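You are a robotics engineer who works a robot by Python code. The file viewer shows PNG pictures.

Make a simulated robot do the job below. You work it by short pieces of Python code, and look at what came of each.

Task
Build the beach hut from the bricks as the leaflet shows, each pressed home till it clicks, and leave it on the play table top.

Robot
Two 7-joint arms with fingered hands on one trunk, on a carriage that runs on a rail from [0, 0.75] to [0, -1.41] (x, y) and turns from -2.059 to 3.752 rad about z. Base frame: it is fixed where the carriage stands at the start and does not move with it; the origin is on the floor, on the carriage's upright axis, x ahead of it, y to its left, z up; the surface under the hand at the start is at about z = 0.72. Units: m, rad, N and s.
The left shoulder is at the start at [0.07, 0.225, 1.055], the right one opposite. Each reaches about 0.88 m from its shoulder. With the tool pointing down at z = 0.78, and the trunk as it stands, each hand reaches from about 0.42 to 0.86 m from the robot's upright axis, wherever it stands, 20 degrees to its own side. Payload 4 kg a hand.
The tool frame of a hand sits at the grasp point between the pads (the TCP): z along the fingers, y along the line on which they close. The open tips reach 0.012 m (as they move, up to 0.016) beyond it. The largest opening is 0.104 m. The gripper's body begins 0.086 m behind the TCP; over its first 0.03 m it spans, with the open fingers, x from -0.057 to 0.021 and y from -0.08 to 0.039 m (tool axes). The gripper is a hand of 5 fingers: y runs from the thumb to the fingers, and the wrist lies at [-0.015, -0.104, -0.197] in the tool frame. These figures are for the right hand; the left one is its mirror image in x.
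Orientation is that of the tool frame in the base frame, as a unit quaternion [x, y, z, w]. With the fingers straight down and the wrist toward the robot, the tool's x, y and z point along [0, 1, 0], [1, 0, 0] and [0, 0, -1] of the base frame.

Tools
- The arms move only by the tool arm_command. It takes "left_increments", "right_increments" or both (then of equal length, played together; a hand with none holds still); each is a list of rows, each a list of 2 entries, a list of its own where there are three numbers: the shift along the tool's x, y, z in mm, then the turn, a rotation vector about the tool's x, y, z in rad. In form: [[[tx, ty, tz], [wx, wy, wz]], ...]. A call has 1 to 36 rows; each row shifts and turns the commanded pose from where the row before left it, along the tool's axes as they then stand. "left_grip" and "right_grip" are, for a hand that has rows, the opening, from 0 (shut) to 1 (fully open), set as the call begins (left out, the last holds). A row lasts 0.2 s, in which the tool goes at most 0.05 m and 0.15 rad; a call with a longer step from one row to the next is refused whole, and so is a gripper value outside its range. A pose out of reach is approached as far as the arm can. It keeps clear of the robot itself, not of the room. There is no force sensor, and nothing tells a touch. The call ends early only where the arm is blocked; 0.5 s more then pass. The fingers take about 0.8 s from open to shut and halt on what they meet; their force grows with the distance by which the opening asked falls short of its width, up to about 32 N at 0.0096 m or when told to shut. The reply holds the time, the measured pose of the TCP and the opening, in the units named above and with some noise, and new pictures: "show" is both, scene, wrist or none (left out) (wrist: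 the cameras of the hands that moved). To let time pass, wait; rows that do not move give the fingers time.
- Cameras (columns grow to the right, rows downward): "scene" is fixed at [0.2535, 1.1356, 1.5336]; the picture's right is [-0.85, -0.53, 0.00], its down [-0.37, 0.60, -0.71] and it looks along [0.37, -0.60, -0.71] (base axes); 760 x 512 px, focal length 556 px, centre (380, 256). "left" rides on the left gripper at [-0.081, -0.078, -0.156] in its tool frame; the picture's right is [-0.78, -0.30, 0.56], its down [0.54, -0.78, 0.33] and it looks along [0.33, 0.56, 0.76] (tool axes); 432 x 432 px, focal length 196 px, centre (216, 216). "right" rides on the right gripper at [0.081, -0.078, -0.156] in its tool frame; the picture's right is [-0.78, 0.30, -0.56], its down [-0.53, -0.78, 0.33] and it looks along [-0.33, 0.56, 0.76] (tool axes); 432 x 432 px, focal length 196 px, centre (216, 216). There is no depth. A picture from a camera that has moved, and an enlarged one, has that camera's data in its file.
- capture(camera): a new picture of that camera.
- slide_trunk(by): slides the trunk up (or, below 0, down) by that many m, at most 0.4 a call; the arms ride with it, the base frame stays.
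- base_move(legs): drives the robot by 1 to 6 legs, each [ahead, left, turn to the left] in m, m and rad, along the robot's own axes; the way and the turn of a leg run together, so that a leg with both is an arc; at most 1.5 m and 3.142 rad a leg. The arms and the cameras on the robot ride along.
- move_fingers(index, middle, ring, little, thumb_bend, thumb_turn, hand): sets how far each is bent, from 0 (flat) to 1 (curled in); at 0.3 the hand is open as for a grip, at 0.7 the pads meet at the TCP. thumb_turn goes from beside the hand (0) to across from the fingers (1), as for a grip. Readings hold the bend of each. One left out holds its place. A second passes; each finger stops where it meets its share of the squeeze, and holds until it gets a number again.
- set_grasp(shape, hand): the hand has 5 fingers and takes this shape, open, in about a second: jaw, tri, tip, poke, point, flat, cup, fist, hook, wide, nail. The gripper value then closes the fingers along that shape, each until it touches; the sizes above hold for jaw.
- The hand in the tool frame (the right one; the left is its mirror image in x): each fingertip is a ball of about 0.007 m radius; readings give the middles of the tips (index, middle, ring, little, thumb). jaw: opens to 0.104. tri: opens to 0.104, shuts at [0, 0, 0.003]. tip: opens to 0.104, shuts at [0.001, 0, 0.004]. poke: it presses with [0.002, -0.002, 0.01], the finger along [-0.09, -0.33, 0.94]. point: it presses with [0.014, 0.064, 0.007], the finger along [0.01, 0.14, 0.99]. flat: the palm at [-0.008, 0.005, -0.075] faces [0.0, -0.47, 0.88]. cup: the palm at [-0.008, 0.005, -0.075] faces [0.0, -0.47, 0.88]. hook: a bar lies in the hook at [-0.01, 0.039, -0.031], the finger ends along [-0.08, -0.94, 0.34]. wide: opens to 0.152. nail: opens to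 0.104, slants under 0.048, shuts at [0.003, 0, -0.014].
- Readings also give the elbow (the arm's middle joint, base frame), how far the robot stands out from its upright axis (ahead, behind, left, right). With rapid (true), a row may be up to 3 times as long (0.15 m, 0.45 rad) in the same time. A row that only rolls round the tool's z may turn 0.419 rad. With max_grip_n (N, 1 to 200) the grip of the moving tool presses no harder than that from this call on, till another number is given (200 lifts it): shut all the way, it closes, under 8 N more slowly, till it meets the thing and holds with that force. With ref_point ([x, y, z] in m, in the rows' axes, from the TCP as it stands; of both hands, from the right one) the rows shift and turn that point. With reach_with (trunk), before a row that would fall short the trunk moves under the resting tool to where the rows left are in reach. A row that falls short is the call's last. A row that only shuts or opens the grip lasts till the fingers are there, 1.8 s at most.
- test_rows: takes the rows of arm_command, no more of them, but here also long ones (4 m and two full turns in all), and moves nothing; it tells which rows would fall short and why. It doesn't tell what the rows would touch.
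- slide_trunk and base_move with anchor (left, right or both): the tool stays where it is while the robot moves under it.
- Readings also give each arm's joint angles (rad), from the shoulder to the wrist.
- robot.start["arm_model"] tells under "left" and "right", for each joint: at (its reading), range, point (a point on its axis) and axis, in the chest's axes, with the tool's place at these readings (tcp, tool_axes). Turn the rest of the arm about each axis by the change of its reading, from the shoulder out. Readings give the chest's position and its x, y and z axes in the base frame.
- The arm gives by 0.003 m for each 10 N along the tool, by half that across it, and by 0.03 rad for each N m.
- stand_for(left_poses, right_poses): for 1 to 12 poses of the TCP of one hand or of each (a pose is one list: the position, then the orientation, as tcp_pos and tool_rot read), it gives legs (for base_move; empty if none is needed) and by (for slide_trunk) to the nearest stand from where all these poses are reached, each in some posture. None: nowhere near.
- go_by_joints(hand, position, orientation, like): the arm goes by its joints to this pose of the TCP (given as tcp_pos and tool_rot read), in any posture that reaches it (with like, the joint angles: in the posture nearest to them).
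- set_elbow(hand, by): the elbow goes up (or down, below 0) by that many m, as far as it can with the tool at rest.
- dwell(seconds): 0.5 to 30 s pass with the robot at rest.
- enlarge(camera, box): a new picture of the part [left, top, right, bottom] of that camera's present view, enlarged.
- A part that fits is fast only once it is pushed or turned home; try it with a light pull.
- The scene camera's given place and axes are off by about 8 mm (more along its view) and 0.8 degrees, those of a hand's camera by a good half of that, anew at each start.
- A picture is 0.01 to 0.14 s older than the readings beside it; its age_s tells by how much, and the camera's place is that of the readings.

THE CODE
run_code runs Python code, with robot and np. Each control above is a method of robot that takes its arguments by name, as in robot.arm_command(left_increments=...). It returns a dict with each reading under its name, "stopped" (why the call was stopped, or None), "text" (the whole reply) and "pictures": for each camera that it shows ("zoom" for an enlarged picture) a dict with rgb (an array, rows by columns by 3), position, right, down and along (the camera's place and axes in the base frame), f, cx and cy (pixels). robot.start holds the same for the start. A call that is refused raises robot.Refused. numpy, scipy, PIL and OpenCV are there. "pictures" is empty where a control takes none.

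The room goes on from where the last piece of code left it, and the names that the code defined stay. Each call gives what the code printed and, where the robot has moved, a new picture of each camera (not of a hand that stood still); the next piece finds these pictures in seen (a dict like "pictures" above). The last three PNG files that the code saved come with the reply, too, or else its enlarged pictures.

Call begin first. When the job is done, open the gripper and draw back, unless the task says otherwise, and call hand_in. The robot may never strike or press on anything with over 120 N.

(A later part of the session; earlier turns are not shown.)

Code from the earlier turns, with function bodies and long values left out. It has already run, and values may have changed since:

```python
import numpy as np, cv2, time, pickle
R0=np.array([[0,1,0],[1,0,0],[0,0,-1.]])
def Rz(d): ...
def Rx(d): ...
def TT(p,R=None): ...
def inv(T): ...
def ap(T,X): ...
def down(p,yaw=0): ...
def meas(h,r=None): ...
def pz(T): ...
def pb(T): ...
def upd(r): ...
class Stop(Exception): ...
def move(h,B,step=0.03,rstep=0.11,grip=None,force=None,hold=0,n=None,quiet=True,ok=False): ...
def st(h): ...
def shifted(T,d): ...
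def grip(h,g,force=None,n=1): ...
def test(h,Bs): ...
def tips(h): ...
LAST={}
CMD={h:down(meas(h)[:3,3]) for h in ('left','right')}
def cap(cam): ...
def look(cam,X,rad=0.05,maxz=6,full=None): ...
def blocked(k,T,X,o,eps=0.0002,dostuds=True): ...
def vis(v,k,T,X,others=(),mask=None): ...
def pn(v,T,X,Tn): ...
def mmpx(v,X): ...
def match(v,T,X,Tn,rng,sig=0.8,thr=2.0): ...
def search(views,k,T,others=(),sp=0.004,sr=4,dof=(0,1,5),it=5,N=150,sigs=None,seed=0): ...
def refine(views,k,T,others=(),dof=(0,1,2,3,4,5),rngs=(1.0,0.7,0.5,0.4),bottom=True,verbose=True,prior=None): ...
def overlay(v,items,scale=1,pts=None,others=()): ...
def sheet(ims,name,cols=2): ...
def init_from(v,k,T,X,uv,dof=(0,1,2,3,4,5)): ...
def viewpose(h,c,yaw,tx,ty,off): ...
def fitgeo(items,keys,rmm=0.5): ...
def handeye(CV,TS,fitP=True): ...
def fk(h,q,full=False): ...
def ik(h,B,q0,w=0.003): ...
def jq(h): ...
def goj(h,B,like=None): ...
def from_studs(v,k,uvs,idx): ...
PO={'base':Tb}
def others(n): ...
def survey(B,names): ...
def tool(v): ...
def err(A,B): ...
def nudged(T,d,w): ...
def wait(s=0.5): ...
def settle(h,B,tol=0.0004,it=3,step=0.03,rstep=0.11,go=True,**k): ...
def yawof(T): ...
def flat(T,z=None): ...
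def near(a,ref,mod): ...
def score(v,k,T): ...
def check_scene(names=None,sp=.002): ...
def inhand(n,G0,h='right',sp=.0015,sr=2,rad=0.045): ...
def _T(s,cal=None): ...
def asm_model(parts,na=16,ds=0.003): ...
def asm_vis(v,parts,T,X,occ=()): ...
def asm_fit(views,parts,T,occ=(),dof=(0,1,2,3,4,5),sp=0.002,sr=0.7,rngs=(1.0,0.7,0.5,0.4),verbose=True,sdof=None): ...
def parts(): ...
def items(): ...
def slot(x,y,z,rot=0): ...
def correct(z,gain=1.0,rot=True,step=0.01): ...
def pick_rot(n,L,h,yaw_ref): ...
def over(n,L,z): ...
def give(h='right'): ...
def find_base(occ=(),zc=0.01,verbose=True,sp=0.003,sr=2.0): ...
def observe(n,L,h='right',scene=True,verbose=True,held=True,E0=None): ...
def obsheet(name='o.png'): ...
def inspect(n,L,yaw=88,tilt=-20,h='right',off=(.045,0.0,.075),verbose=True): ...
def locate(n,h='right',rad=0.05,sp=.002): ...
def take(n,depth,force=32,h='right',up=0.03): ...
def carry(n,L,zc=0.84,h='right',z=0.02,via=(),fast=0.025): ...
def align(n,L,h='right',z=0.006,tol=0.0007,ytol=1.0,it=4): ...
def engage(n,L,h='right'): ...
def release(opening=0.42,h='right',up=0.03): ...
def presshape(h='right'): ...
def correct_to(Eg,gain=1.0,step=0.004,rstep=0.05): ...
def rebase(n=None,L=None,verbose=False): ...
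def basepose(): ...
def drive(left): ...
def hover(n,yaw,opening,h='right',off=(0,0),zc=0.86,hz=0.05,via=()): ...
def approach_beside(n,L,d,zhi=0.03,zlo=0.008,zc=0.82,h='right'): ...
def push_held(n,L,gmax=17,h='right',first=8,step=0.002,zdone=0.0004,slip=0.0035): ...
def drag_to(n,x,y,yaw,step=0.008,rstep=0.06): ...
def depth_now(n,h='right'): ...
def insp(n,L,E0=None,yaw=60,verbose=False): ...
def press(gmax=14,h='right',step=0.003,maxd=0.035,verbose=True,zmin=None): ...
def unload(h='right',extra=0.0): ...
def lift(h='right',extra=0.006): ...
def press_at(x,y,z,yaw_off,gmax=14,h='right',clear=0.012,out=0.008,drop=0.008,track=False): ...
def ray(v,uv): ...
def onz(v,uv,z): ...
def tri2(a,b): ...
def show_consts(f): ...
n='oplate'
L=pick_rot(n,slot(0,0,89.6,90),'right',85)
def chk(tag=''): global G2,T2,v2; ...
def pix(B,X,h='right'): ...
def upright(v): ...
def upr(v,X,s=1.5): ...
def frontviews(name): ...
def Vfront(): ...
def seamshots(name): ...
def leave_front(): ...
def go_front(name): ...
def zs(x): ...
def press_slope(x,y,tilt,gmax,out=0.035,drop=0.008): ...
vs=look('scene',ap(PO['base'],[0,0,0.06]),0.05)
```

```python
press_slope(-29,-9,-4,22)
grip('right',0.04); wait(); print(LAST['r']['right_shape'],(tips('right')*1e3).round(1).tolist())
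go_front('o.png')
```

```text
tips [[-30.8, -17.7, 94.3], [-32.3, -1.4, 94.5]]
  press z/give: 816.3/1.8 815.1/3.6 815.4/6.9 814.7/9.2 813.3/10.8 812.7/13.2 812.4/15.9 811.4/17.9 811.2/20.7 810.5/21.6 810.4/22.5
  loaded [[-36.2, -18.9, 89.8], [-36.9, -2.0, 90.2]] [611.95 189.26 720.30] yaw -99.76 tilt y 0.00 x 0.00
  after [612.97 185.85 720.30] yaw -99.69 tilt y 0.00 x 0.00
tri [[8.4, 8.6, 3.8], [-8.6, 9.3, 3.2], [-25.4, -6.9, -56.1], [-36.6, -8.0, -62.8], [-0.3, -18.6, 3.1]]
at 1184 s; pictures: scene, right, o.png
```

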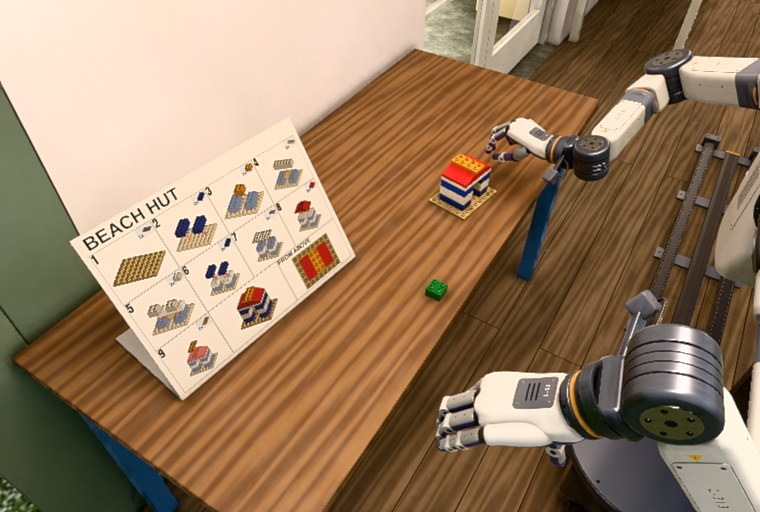

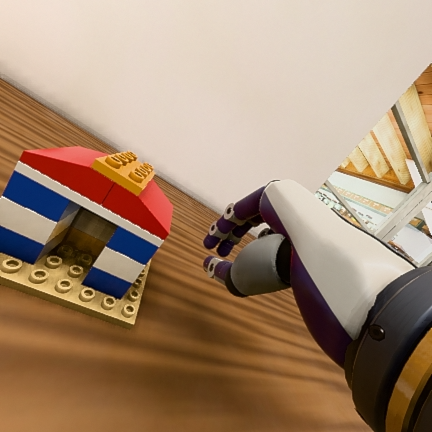

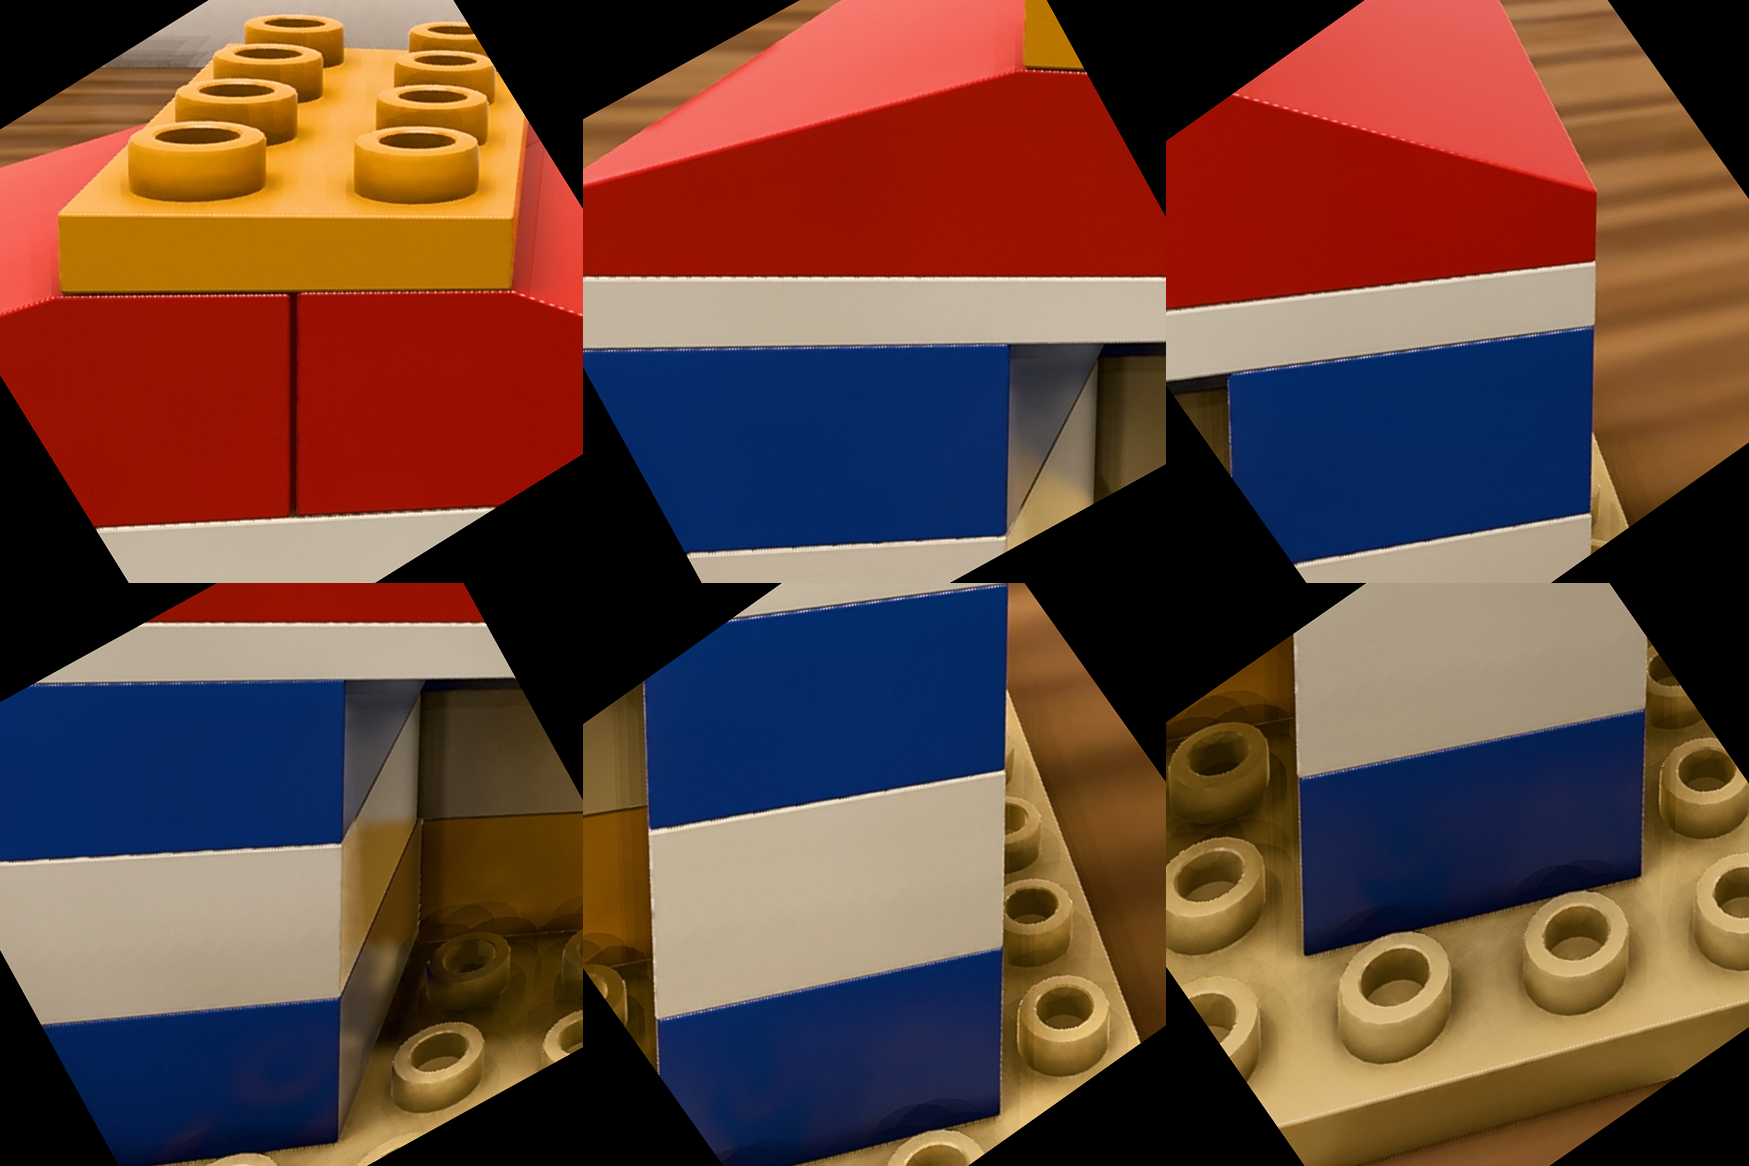

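```python
leave_front()
upd(robot.move_fingers(thumb_bend=0.05,hand='right')); wait()
move('right',down(ap(PO['base'],[0.03,0.01,0.15]),yawof(PO['base'])+180),step=0.02,rstep=0.12,hold=1)
press_slope(27,9,-22,22)
press_slope(-26,9,0,22)
grip('right',0.3); wait(); presshape(); print(LAST['r']['right_shape'],(tips('right')*1e3).round(1).tolist())
vs=look('scene',ap(PO['base'],[0,0,0.06]),0.05); sheet([vs],'o.png',1)
```

```text
tips [[29.5, 1.0, 94.6], [29.0, 18.2, 94.8]]
  press z/give: 812.6/0.4 812.3/3.1 812.1/5.9 810.3/7.1 810.2/10.0 811.5/14.3 811.3/17.1 811.1/19.9 810.3/21.5 810.2/22.4
  loaded [[30.4, -0.1, 91.4], [30.5, 17.6, 90.5]] [612.97 185.96 720.30] yaw -99.71 tilt y 0.00 x 0.00
  after [612.97 186.65 720.30] yaw -99.66 tilt y 0.00 x 0.00
  tips [[-31.3, 0.1, 94.8], [-30.4, 18.5, 92.7]]
  press z/give: 815.8/0.1 815.3/2.6 813.8/4.1 814.7/8.0 814.4/10.7 814.5/13.8 812.9/15.2 812.9/18.2 812.3/20.6 812.1/22.1
  loaded [[-33.3, -1.0, 91.0], [-31.1, 17.3, 92.6]] [612.89 186.48 720.30] yaw -99.64 tilt y 0.00 x 0.00
  after [612.75 182.81 720.30] yaw -99.64 tilt y 0.00 x 0.00
tri [[9.1, 9.3, 3.7], [-8.7, 9.0, 3.4], [-24.4, -7.2, -54.8], [-35.6, -8.2, -61.2], [-0.4, -9.4, 2.6]]
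at 1229 s; pictures: scene, right, o.png
```

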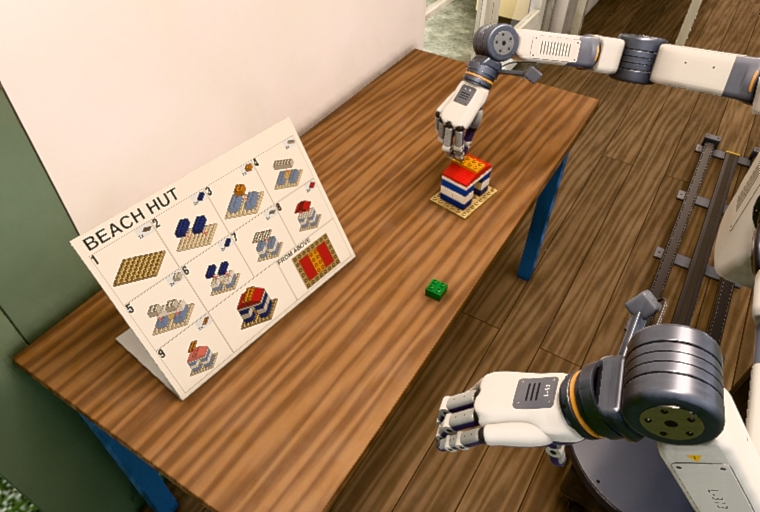

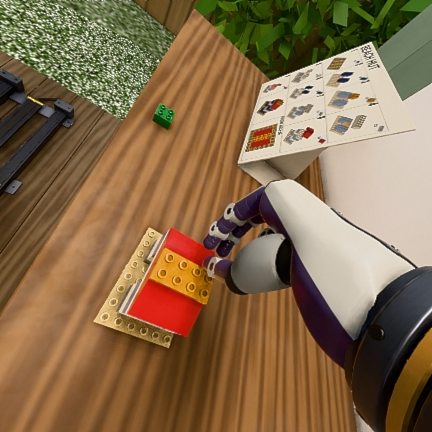

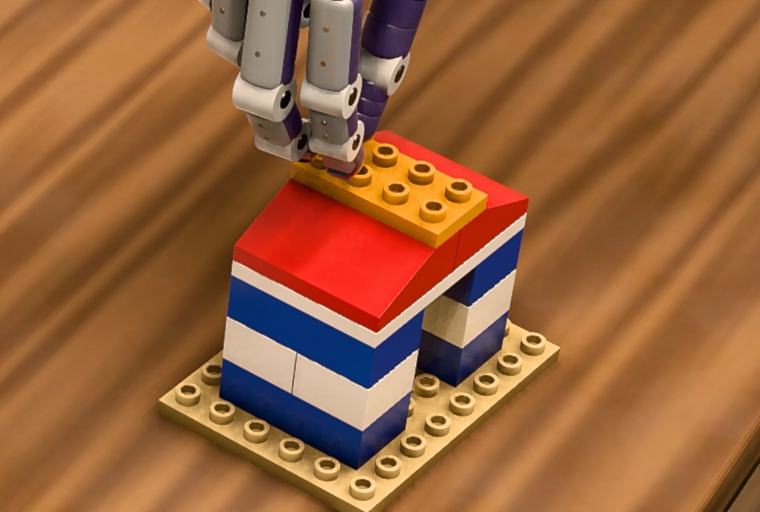

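```python
move('right',down(ap(PO['base'],[0.0,0.015,0.145]),yawof(PO['base'])+90),step=0.02,rstep=0.12,hold=1)
press_at(0,23,100.0,0,gmax=22,out=0.025,track=True)
press_at(0,-8,100.0,0,gmax=22,out=0.03,track=True)
go_front('o.png')
```

```text
before [612.81 182.80 720.30] yaw -99.58 tilt y 0.00 x 0.00 [626.1 180.9 834.1] yaw -9.82 tilt y -0.34 x -0.13
  press z/give: 832.4/0.5 832.3/3.4 832.3/6.4 831.9/9.0 832.6/12.7 832.8/15.9 830.7/16.8 830.9/20.0 831.0/22.4
   loaded [612.94 182.97 720.30] yaw -99.50 tilt y 0.00 x 0.00 [626.0 181.2 831.0] yaw -9.83 tilt y -1.79 x 0.89 [ 9.2  7.3  4.5 -9.1  9.7  4.3]
   after  [611.97 182.69 720.30] yaw -99.24 tilt y 0.00 x 0.00
   before [611.99 182.80 720.30] yaw -99.19 tilt y 0.00 x 0.00 [596.6 185.3 834.8] yaw -9.24 tilt y 0.09 x 0.07
  press z/give: 831.9/-1.6 831.5/1.0 831.1/3.6 831.6/7.1 831.6/10.1 831.1/12.6 832.8/17.3 831.6/19.1 831.7/22.2
   loaded [611.81 182.88 720.30] yaw -99.22 tilt y 0.00 x 0.00 [596.9 186.8 831.7] yaw -9.41 tilt y -1.03 x 0.33 [ 9.3  9.7  3.6 -8.9  7.8  3.3]
   after  [611.68 182.55 720.30] yaw -99.12 tilt y 0.00 x 0.00
at 1271 s; pictures: scene, right, o.png
```

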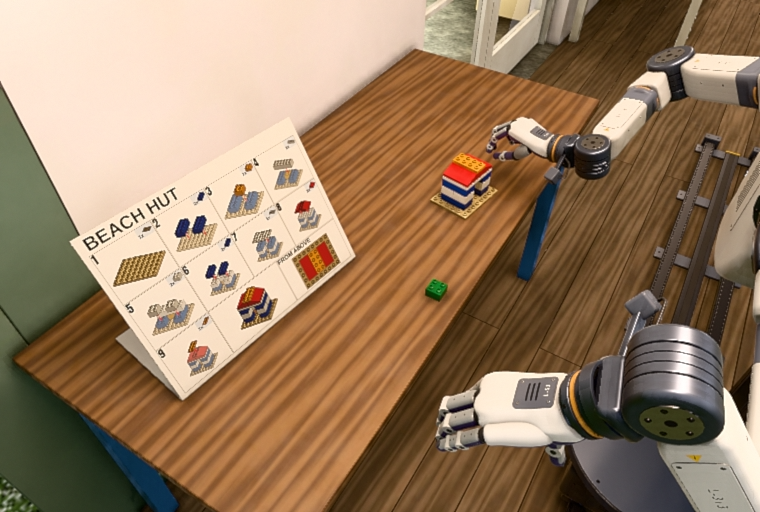

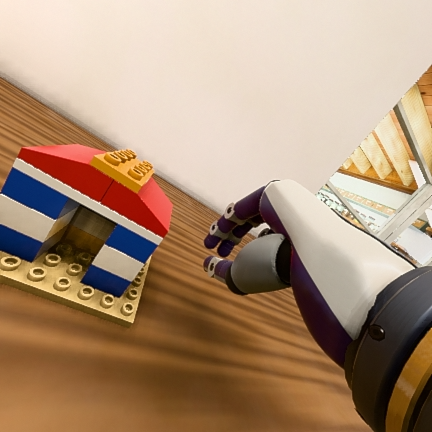

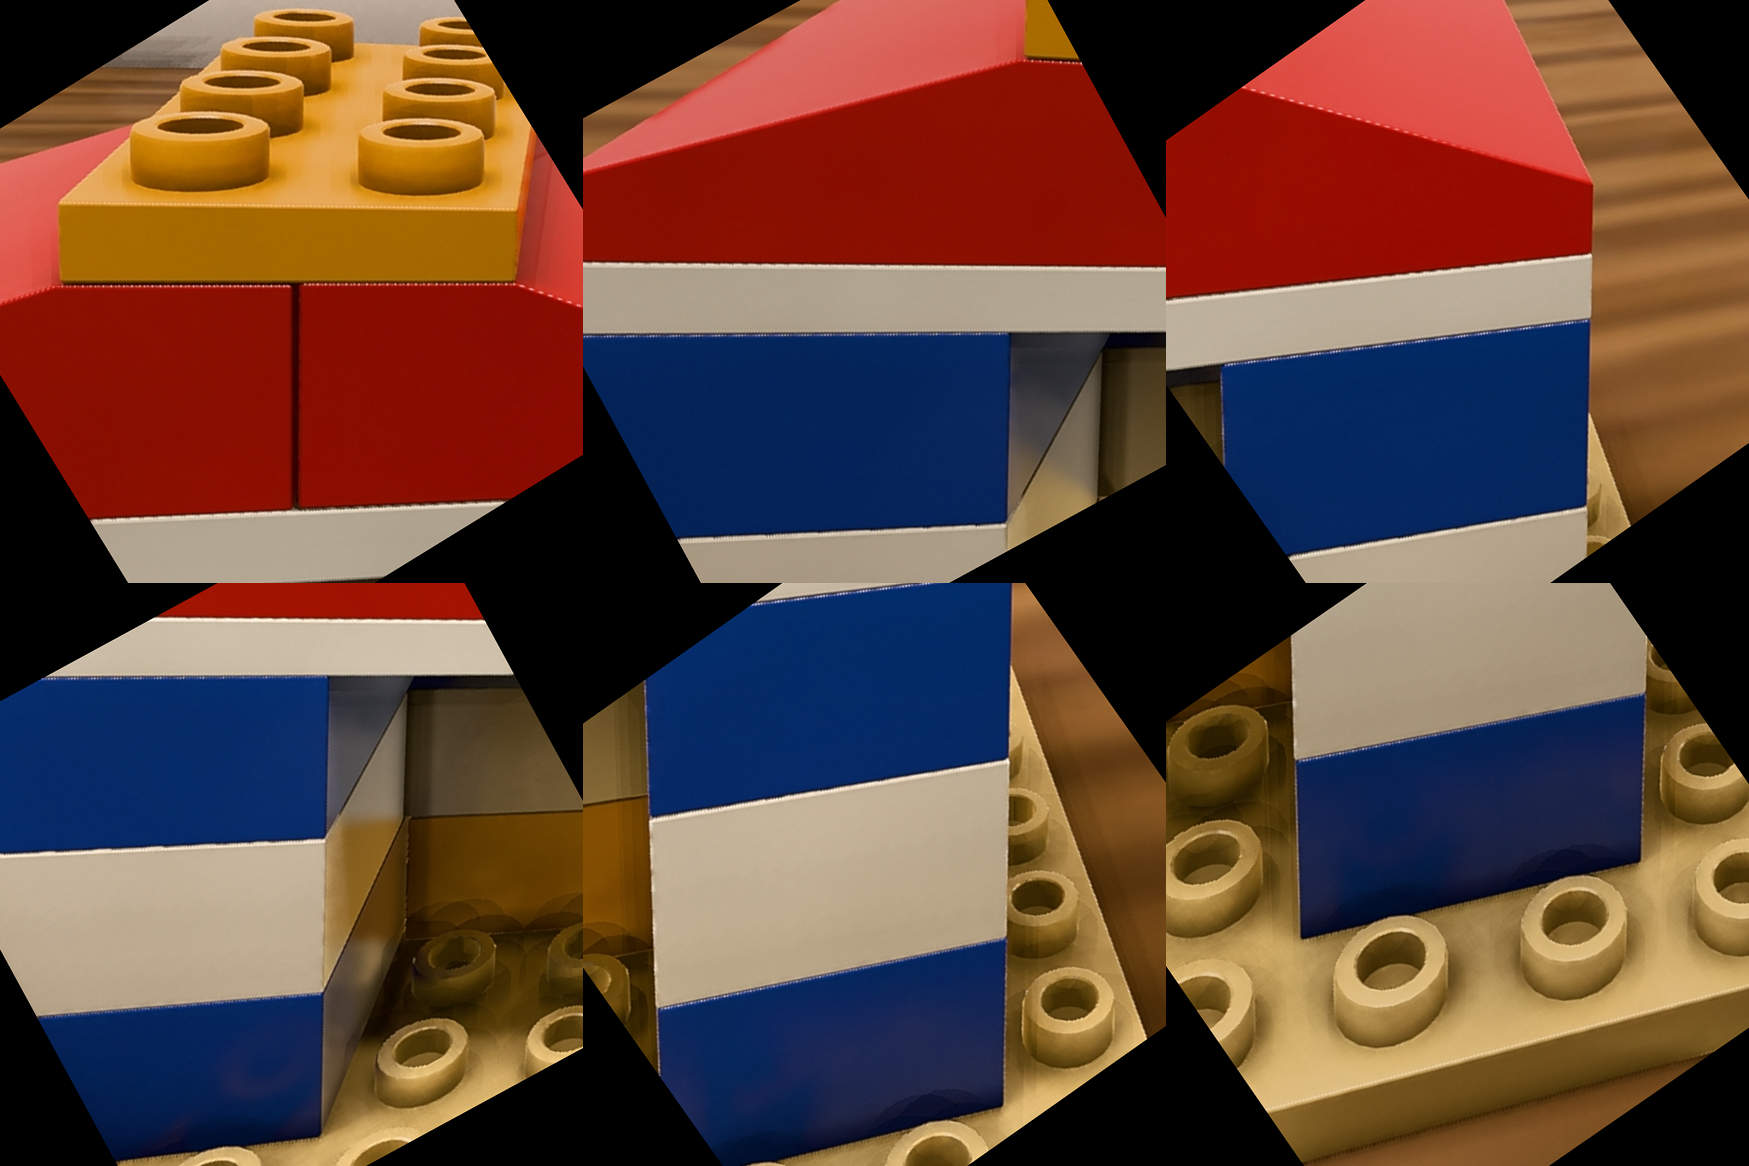

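```python
leave_front()
P0=PO['base']
VR=TT(ap(P0,[0.022,0.092,0.075]),Rz(yawof(P0)+180)@R0@Rx(-38))
print(pz(VR),pix(VR,ap(P0,[[0.048,-0.032,0.07],[0.048,0.032,0.07],[0.048,0,0.01],[0.016,0.032,0.09]])))
print(ap(inv(P0)@VR,[[0.024,0.04,0.01],[0.024,-0.068,-0.05],[0.024,-0.08,-0.086],[0.081,-0.078,-0.156],[-0.015,-0.104,-0.197]]).round(3))
W=[down(ap(P0,[0.06,0.05,0.17]),yawof(P0)+170),shifted(VR,P0[:3,:3]@np.array([0.02,0.005,0.07])),VR]
tx=test('right',W); print(tx)
q,e=ik('right',VR,np.array([1.37,0.5,-1.31,1.14,2.03,-1.38,-1.15])); print(q.round(2),e, fk('right',q,True)[1].round(3))
```

```text
[699.0 146.3 795.3] yaw 80.88 tilt y -38.00 x 0.00 (array([[ 63., 189.],
       [152., 239.],
       [ 74., 273.],
       [171., 204.]]), array([0.594, 0.004, 0.87 ]))
[[-0.016  0.068  0.092]
 [ 0.106  0.068  0.073]
 [ 0.138  0.068  0.094]
 [ 0.18   0.011  0.15 ]
 [ 0.225  0.107  0.166]]
every row is in reach
right fingertips at the last pose, as now bent (base frame): [[0.692, 0.157, 0.796], [0.709, 0.155, 0.796], [0.717, 0.104, 0.833], [0.727, 0.097, 0.838], [0.697, 0.141, 0.786]]
[ 1.12  0.35 -0.98  0.65  2.31 -1.2  -1.57] 2.5699207037279413e-05 [[ 0.069  0.065  1.058]
 [ 0.069 -0.005  1.058]
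 [ 0.156 -0.039  1.017]
 [ 0.367 -0.105  0.927]
 [ 0.469 -0.101  0.907]
 [ 0.682 -0.057  0.886]
 [ 0.69  -0.005  0.872]]
at 1274 s; pictures: scene, right
```

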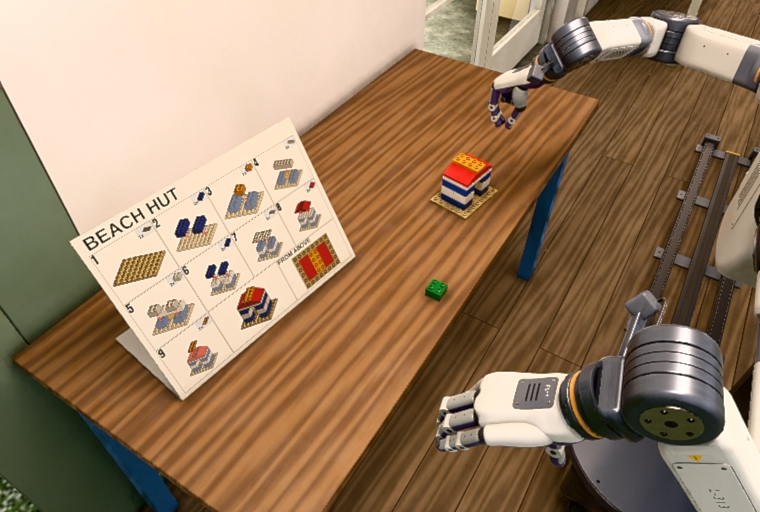

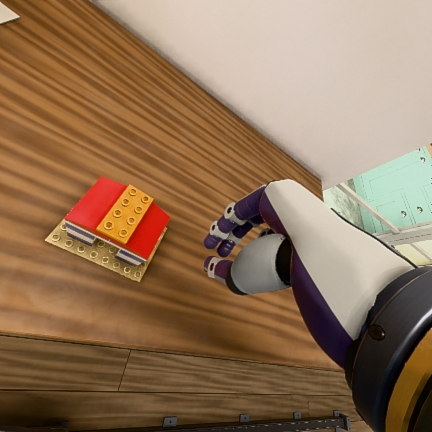

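```python
move('right',W[:2],step=0.02,rstep=0.1,hold=1); print(LAST['r']['right_elbow'])
move('right',VR,step=0.012,hold=1); wait(); print(LAST['r']['right_elbow'])
ims=[]
for X,r in (([0.048,-0.016,0.066],0.024),([0.048,0.02,0.066],0.024),([0.016,0.0,0.092],0.036),([0.048,-0.016,0.03],0.028),([0.048,0.02,0.03],0.028),([0.048,0.0,0.012],0.04)):
    Xw=ap(PO['base'],X); v=look('right',Xw,r); ims.append(upr(v,Xw,1.35))
sheet(ims,'o.png',3)
```

```text
[0.3643, -0.1205, 0.9335]
[0.3658, -0.0953, 0.9099]
at 1281 s; pictures: scene, right, o.png
```

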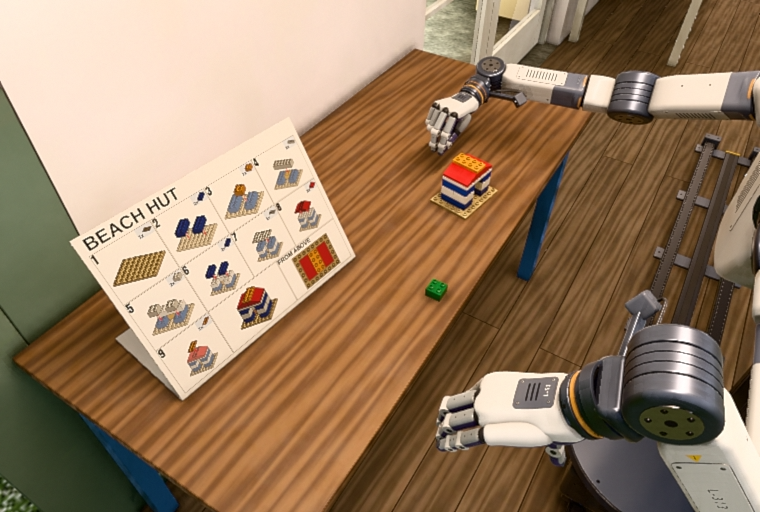

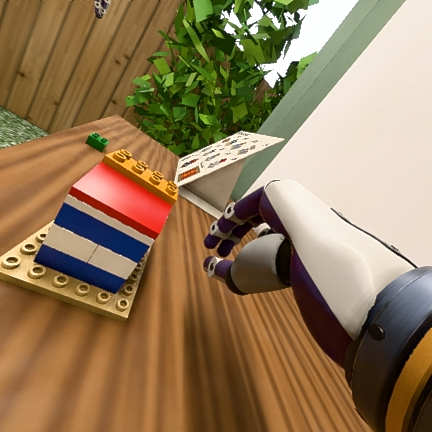

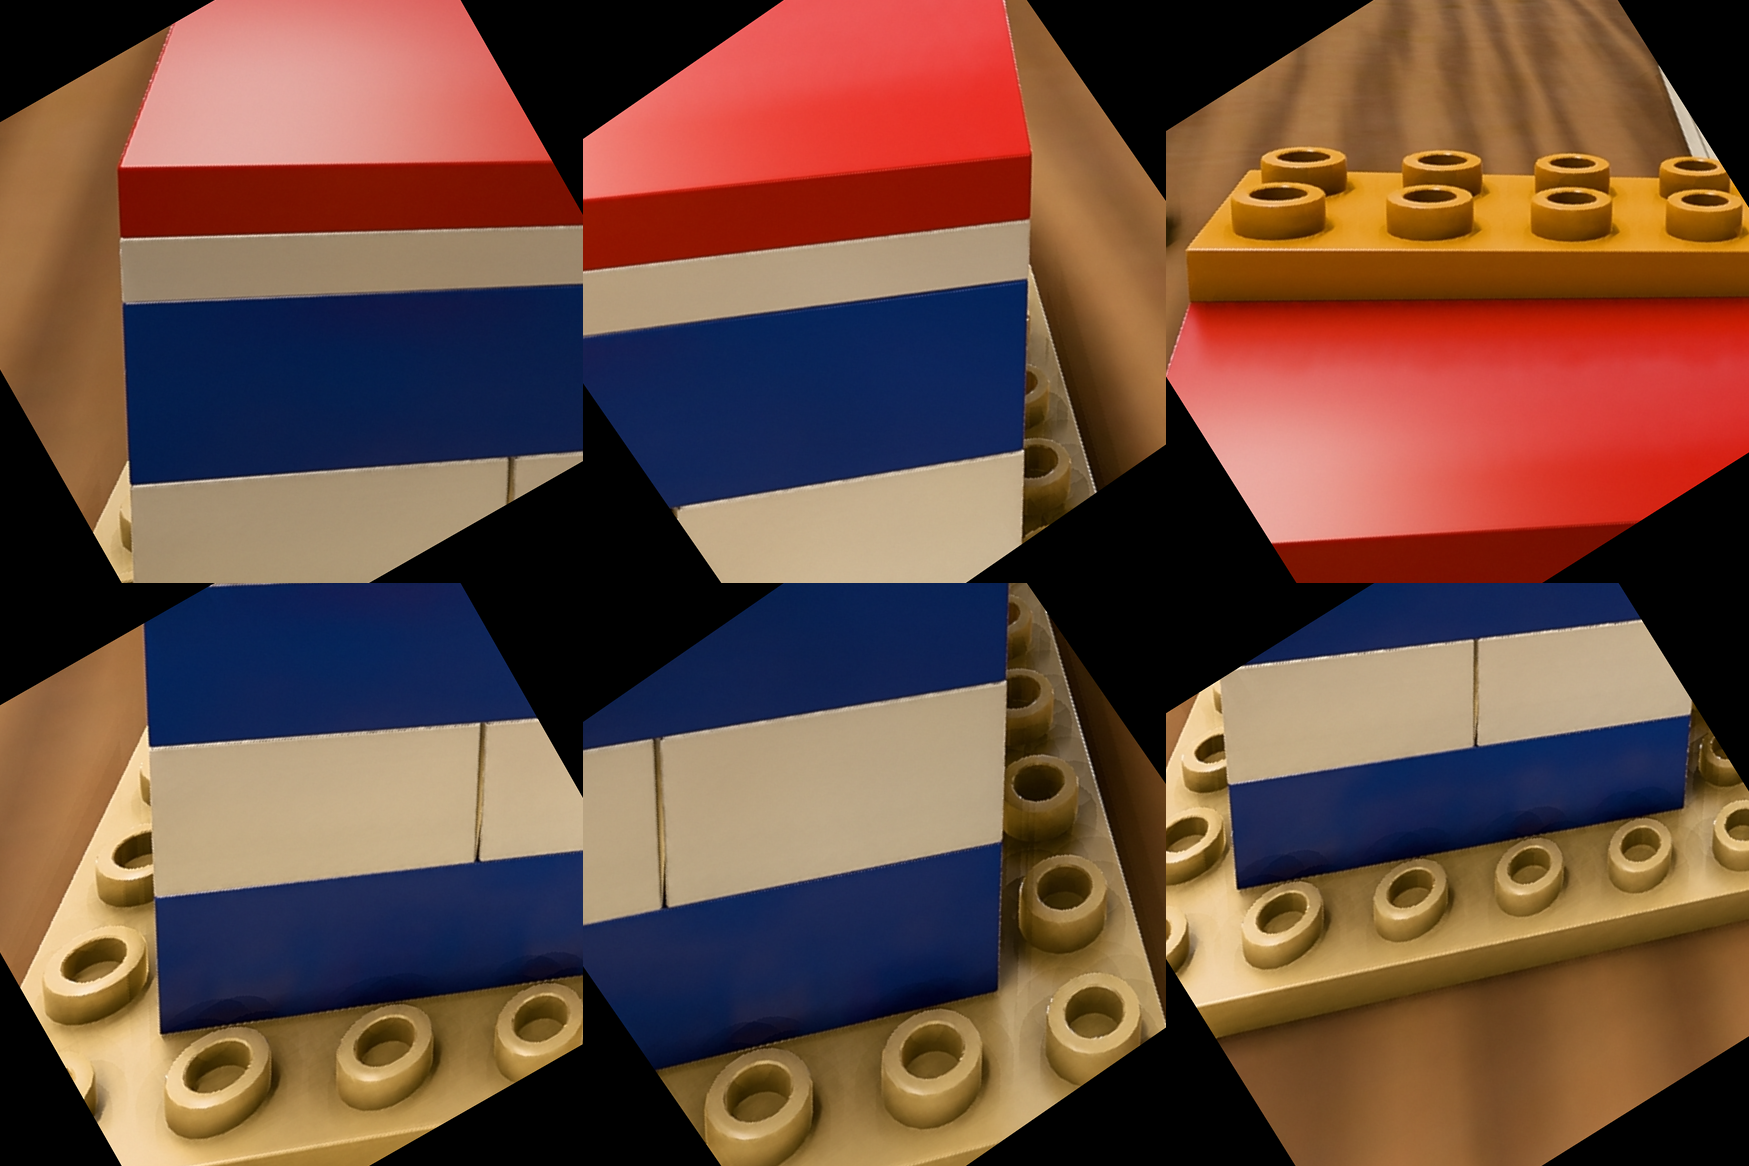

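```python
move('right',[W[1],W[0],down(ap(P0,[0.03,-0.06,0.18]),yawof(P0)+90)],step=0.02,rstep=0.1,hold=1)
for dy,px,py,tl in ((-40,-0.04,-0.105,-25),(-45,-0.06,-0.10,-20),(-35,-0.08,-0.09,-25),(-30,-0.11,-0.07,-25)):
    VL=TT(ap(P0,[px,py,0.07]),Rz(yawof(P0)+90+dy)@R0@Rx(tl))
    u,c=pix(VL,ap(P0,[[-0.048,-0.032,0.07],[-0.048,0.032,0.07],[-0.048,0.032,0.01]]))
    print(pz(VL),u.tolist(),ap(inv(P0),c).round(3)); print('   ',test('right',[shifted(VL,[0,0,0.11]),VL])[:200])
```

```text
[514.3 238.7 790.3] yaw -49.12 tilt y -25.00 x -0.00 [[179.0, 196.0], [158.0, 157.0], [136.0, 191.0]] [-0.19  -0.158  0.179]
    every row is in reach
right fingertips at the last pose, as now bent (base frame): [[0.526, 0.237, 0.79], [0.513, 0.226, 0.79], [0.475, 0.245, 0.837], [0.465, 0.241, 0.843], [0.508, 0.245, 0.783]]
[522.5 257.6 790.3] yaw -54.12 tilt y -20.00 x 0.00 [[192.0, 197.0], [169.0, 156.0], [147.0, 188.0]] [-0.206 -0.132  0.19 ]
    every row is in reach
right fingertips at the last pose, as now bent (base frame): [[0.534, 0.255, 0.789], [0.52, 0.245, 0.789], [0.487, 0.264, 0.839], [0.476, 0.26, 0.845], [0.517, 0.265, 0.783]]
[535.5 275.8 790.3] yaw -44.12 tilt y -25.00 x 0.00 [[213.0, 211.0], [194.0, 176.0], [171.0, 205.0]] [-0.225 -0.155  0.179]
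    every row is in reach
right fingertips at the last pose, as now bent (base frame): [[0.548, 0.275, 0.79], [0.536, 0.263, 0.79], [0.497, 0.279, 0.837], [0.486, 0.274, 0.843], [0.529, 0.282, 0.783]]
[560.0 302.3 790.3] yaw -39.12 tilt y -25.00 x 0.00 [[238.0, 230.0], [219.0, 195.0], [196.0, 220.0]] [-0.248 -0.148  0.179]
    every row is in reach
right fingertips at the last pose, as now bent (base frame): [[0.572, 0.303, 0.79], [0.561, 0.29, 0.79], [0.521, 0.302, 0.837], [0.511, 0.296, 0.843], [0.553, 0.308, 0.783]]
at 1286 s; pictures: scene, right
```

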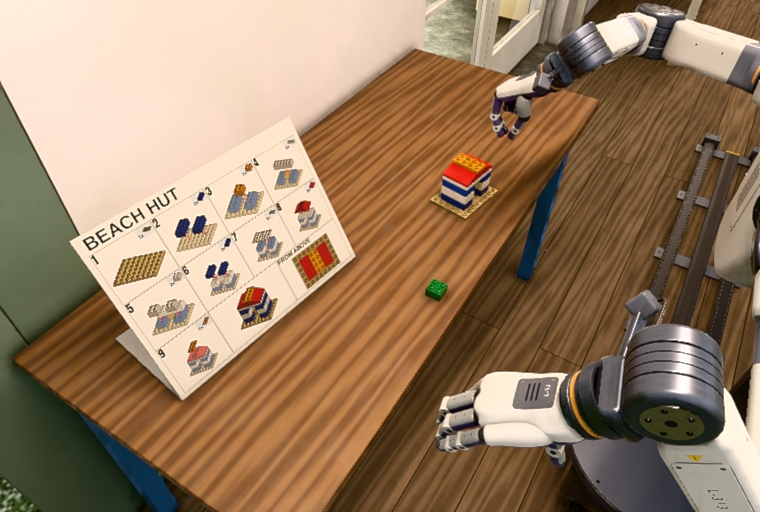

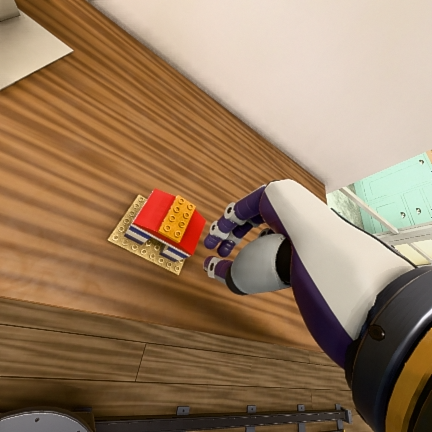

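```python
VL=TT(ap(P0,[-0.06,-0.105,0.07]),Rz(yawof(P0)+90-45)@R0@Rx(-20))
move('right',[shifted(VL,[0,0,0.11]),VL],step=0.02,rstep=0.1,hold=1); wait()
ims=[]
for X,r in (([-0.045,0.0,0.075],0.042),([-0.048,0.0,0.03],0.042)):
    Xw=ap(PO['base'],X); v=look('right',Xw,r); ims.append(upr(v,Xw,2))
sheet(ims,'o.png',2)
```

```text
at 1290 s; pictures: scene, right, o.png
```

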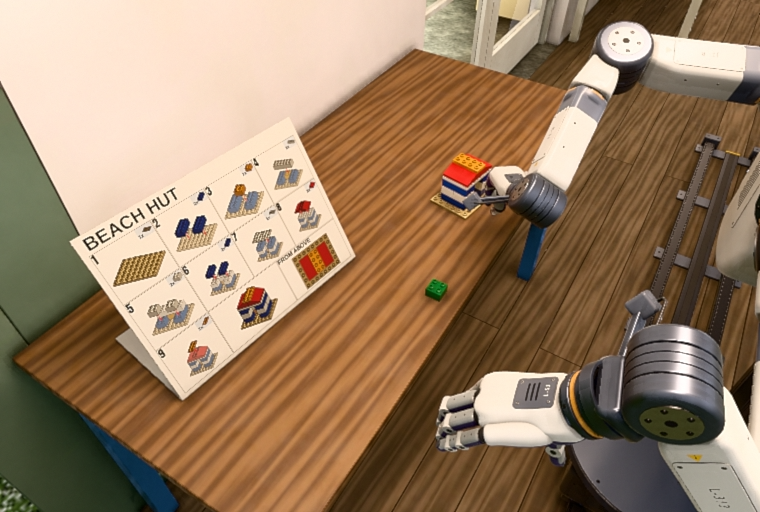

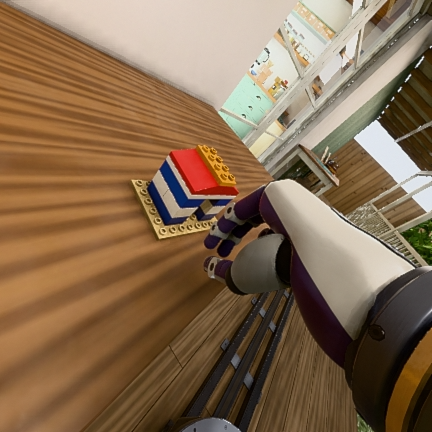

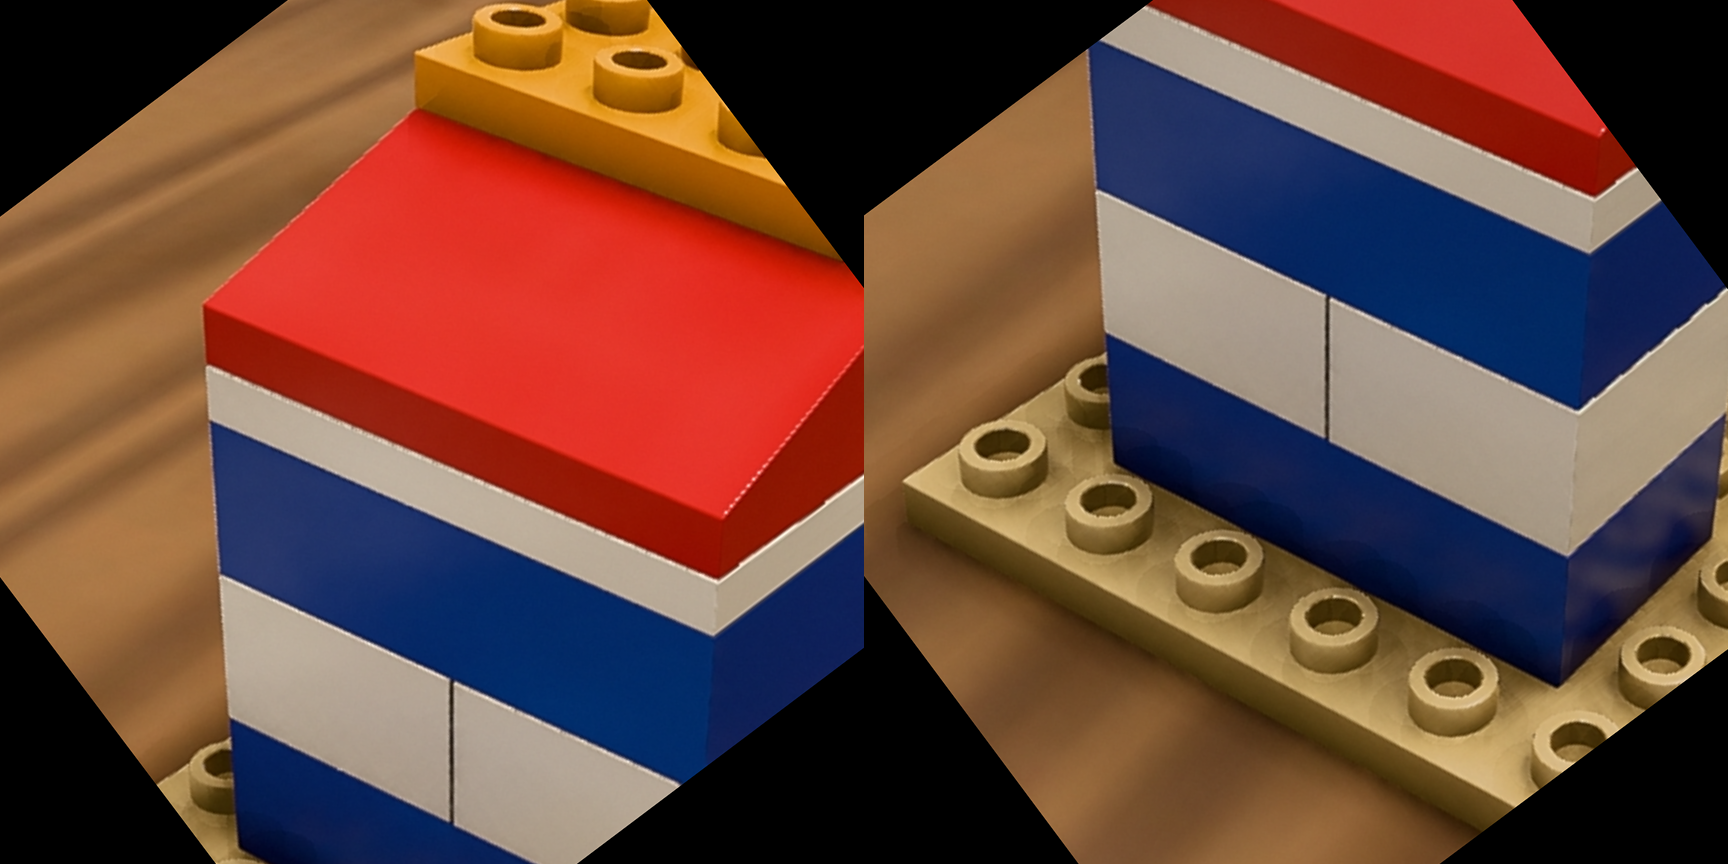

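```python
move('right',[shifted(VL,[-0.01,0,0.12]),down([0.42,-0.12,0.96],-10)],step=0.025,rstep=0.1,hold=1)
upd(robot.set_grasp(shape='jaw',hand='right')); grip('right',1.0); wait(2.0); st('right'); st('left')
check_scene(['green']); rebase(n,L); print(pb(PO['base']))
s0=robot.start['pictures']['scene']['rgb']; s1=cap('scene').img
sheet([np.asarray(s0,np.uint8),s1],'o1.png',2)
zs_=[robot.enlarge(camera='scene',box=b)['pictures']['zoom']['rgb'] for b in ([60,150,250,278],[180,115,370,243],[110,275,300,403],[405,140,535,228])]
sheet(zs_,'o2.png',2)
```

```text
right cmd [420.0 -120.0 960.0] yaw -10.00 tilt y 0.00 x 0.00 | meas [418.0 -118.9 958.8] yaw -10.30 tilt y 0.09 x 0.07 gap 0.1029 t 1298.2
left cmd [291.6 801.9 949.5] yaw 9.98 tilt y -0.07 x -0.09 | meas [291.5 801.5 948.9] yaw 10.07 tilt y 0.09 x -0.07 gap 0.104 t 1298.2
green  fit (2, 2, 'b') [530.96 471.31 720.30] yaw -179.45 tilt y 0.00 x 0.00 | scene 185/204 med 0.38
       d [ 0.1 -0.2  0. ]
[611.68 182.56 720.30] yaw -99.11 tilt y 0.00 x 0.00
at 1298 s; pictures: scene, right, o1.png, o2.png
```

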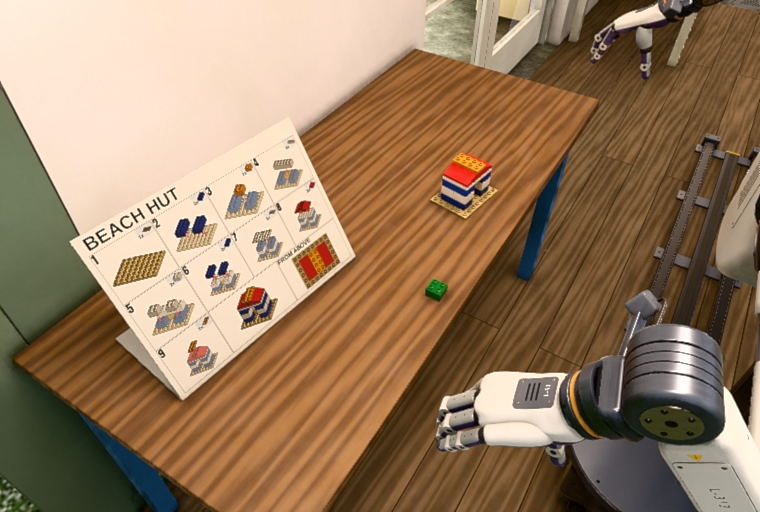

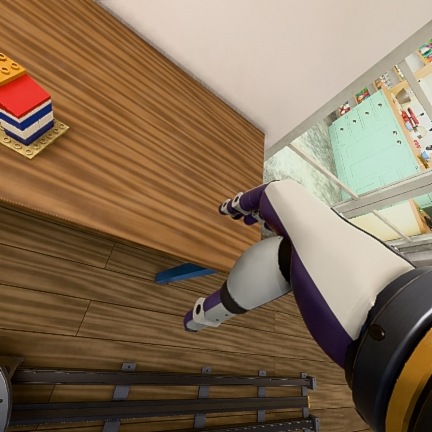

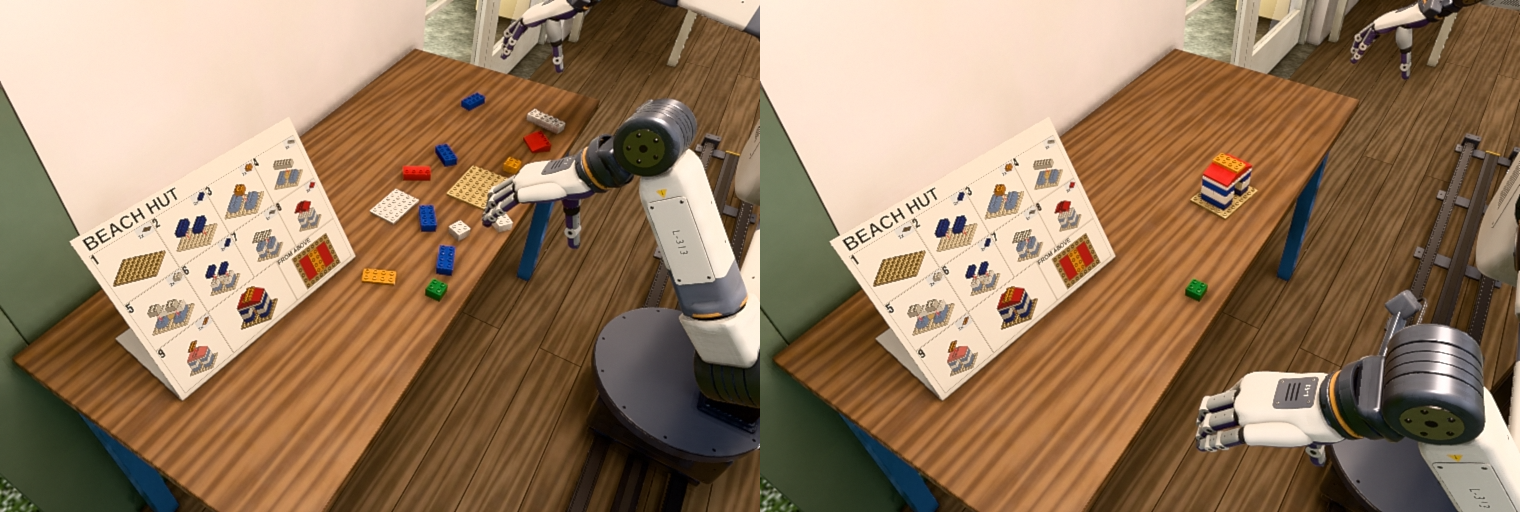

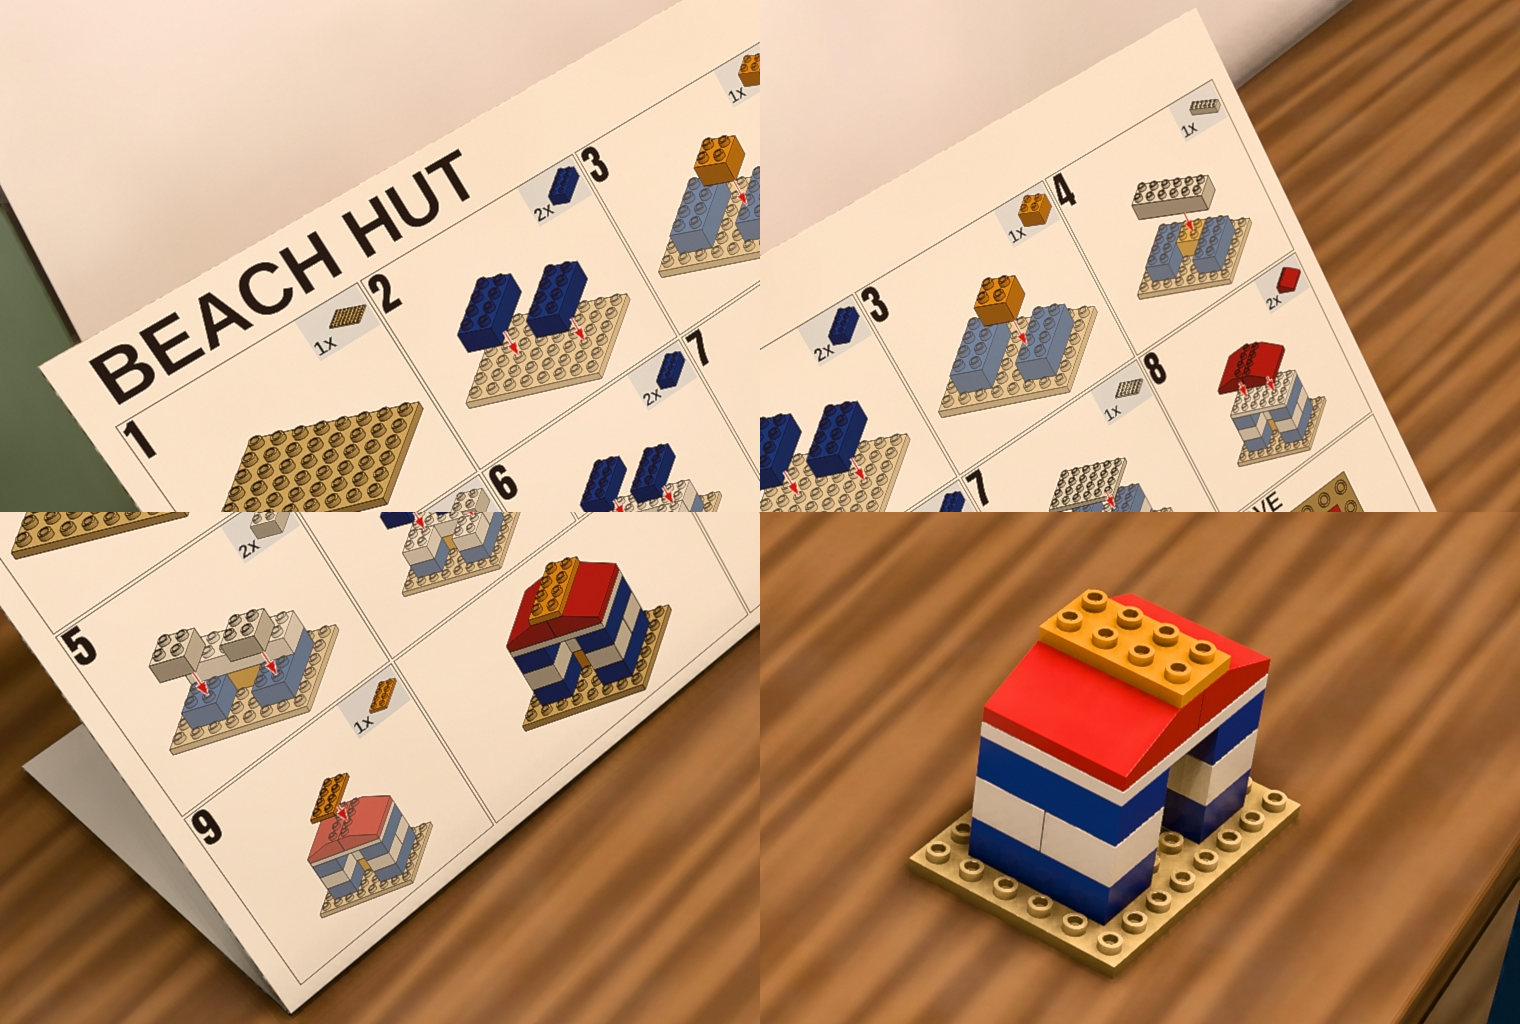

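Request:
hand_in()

```text
Handed in.
```

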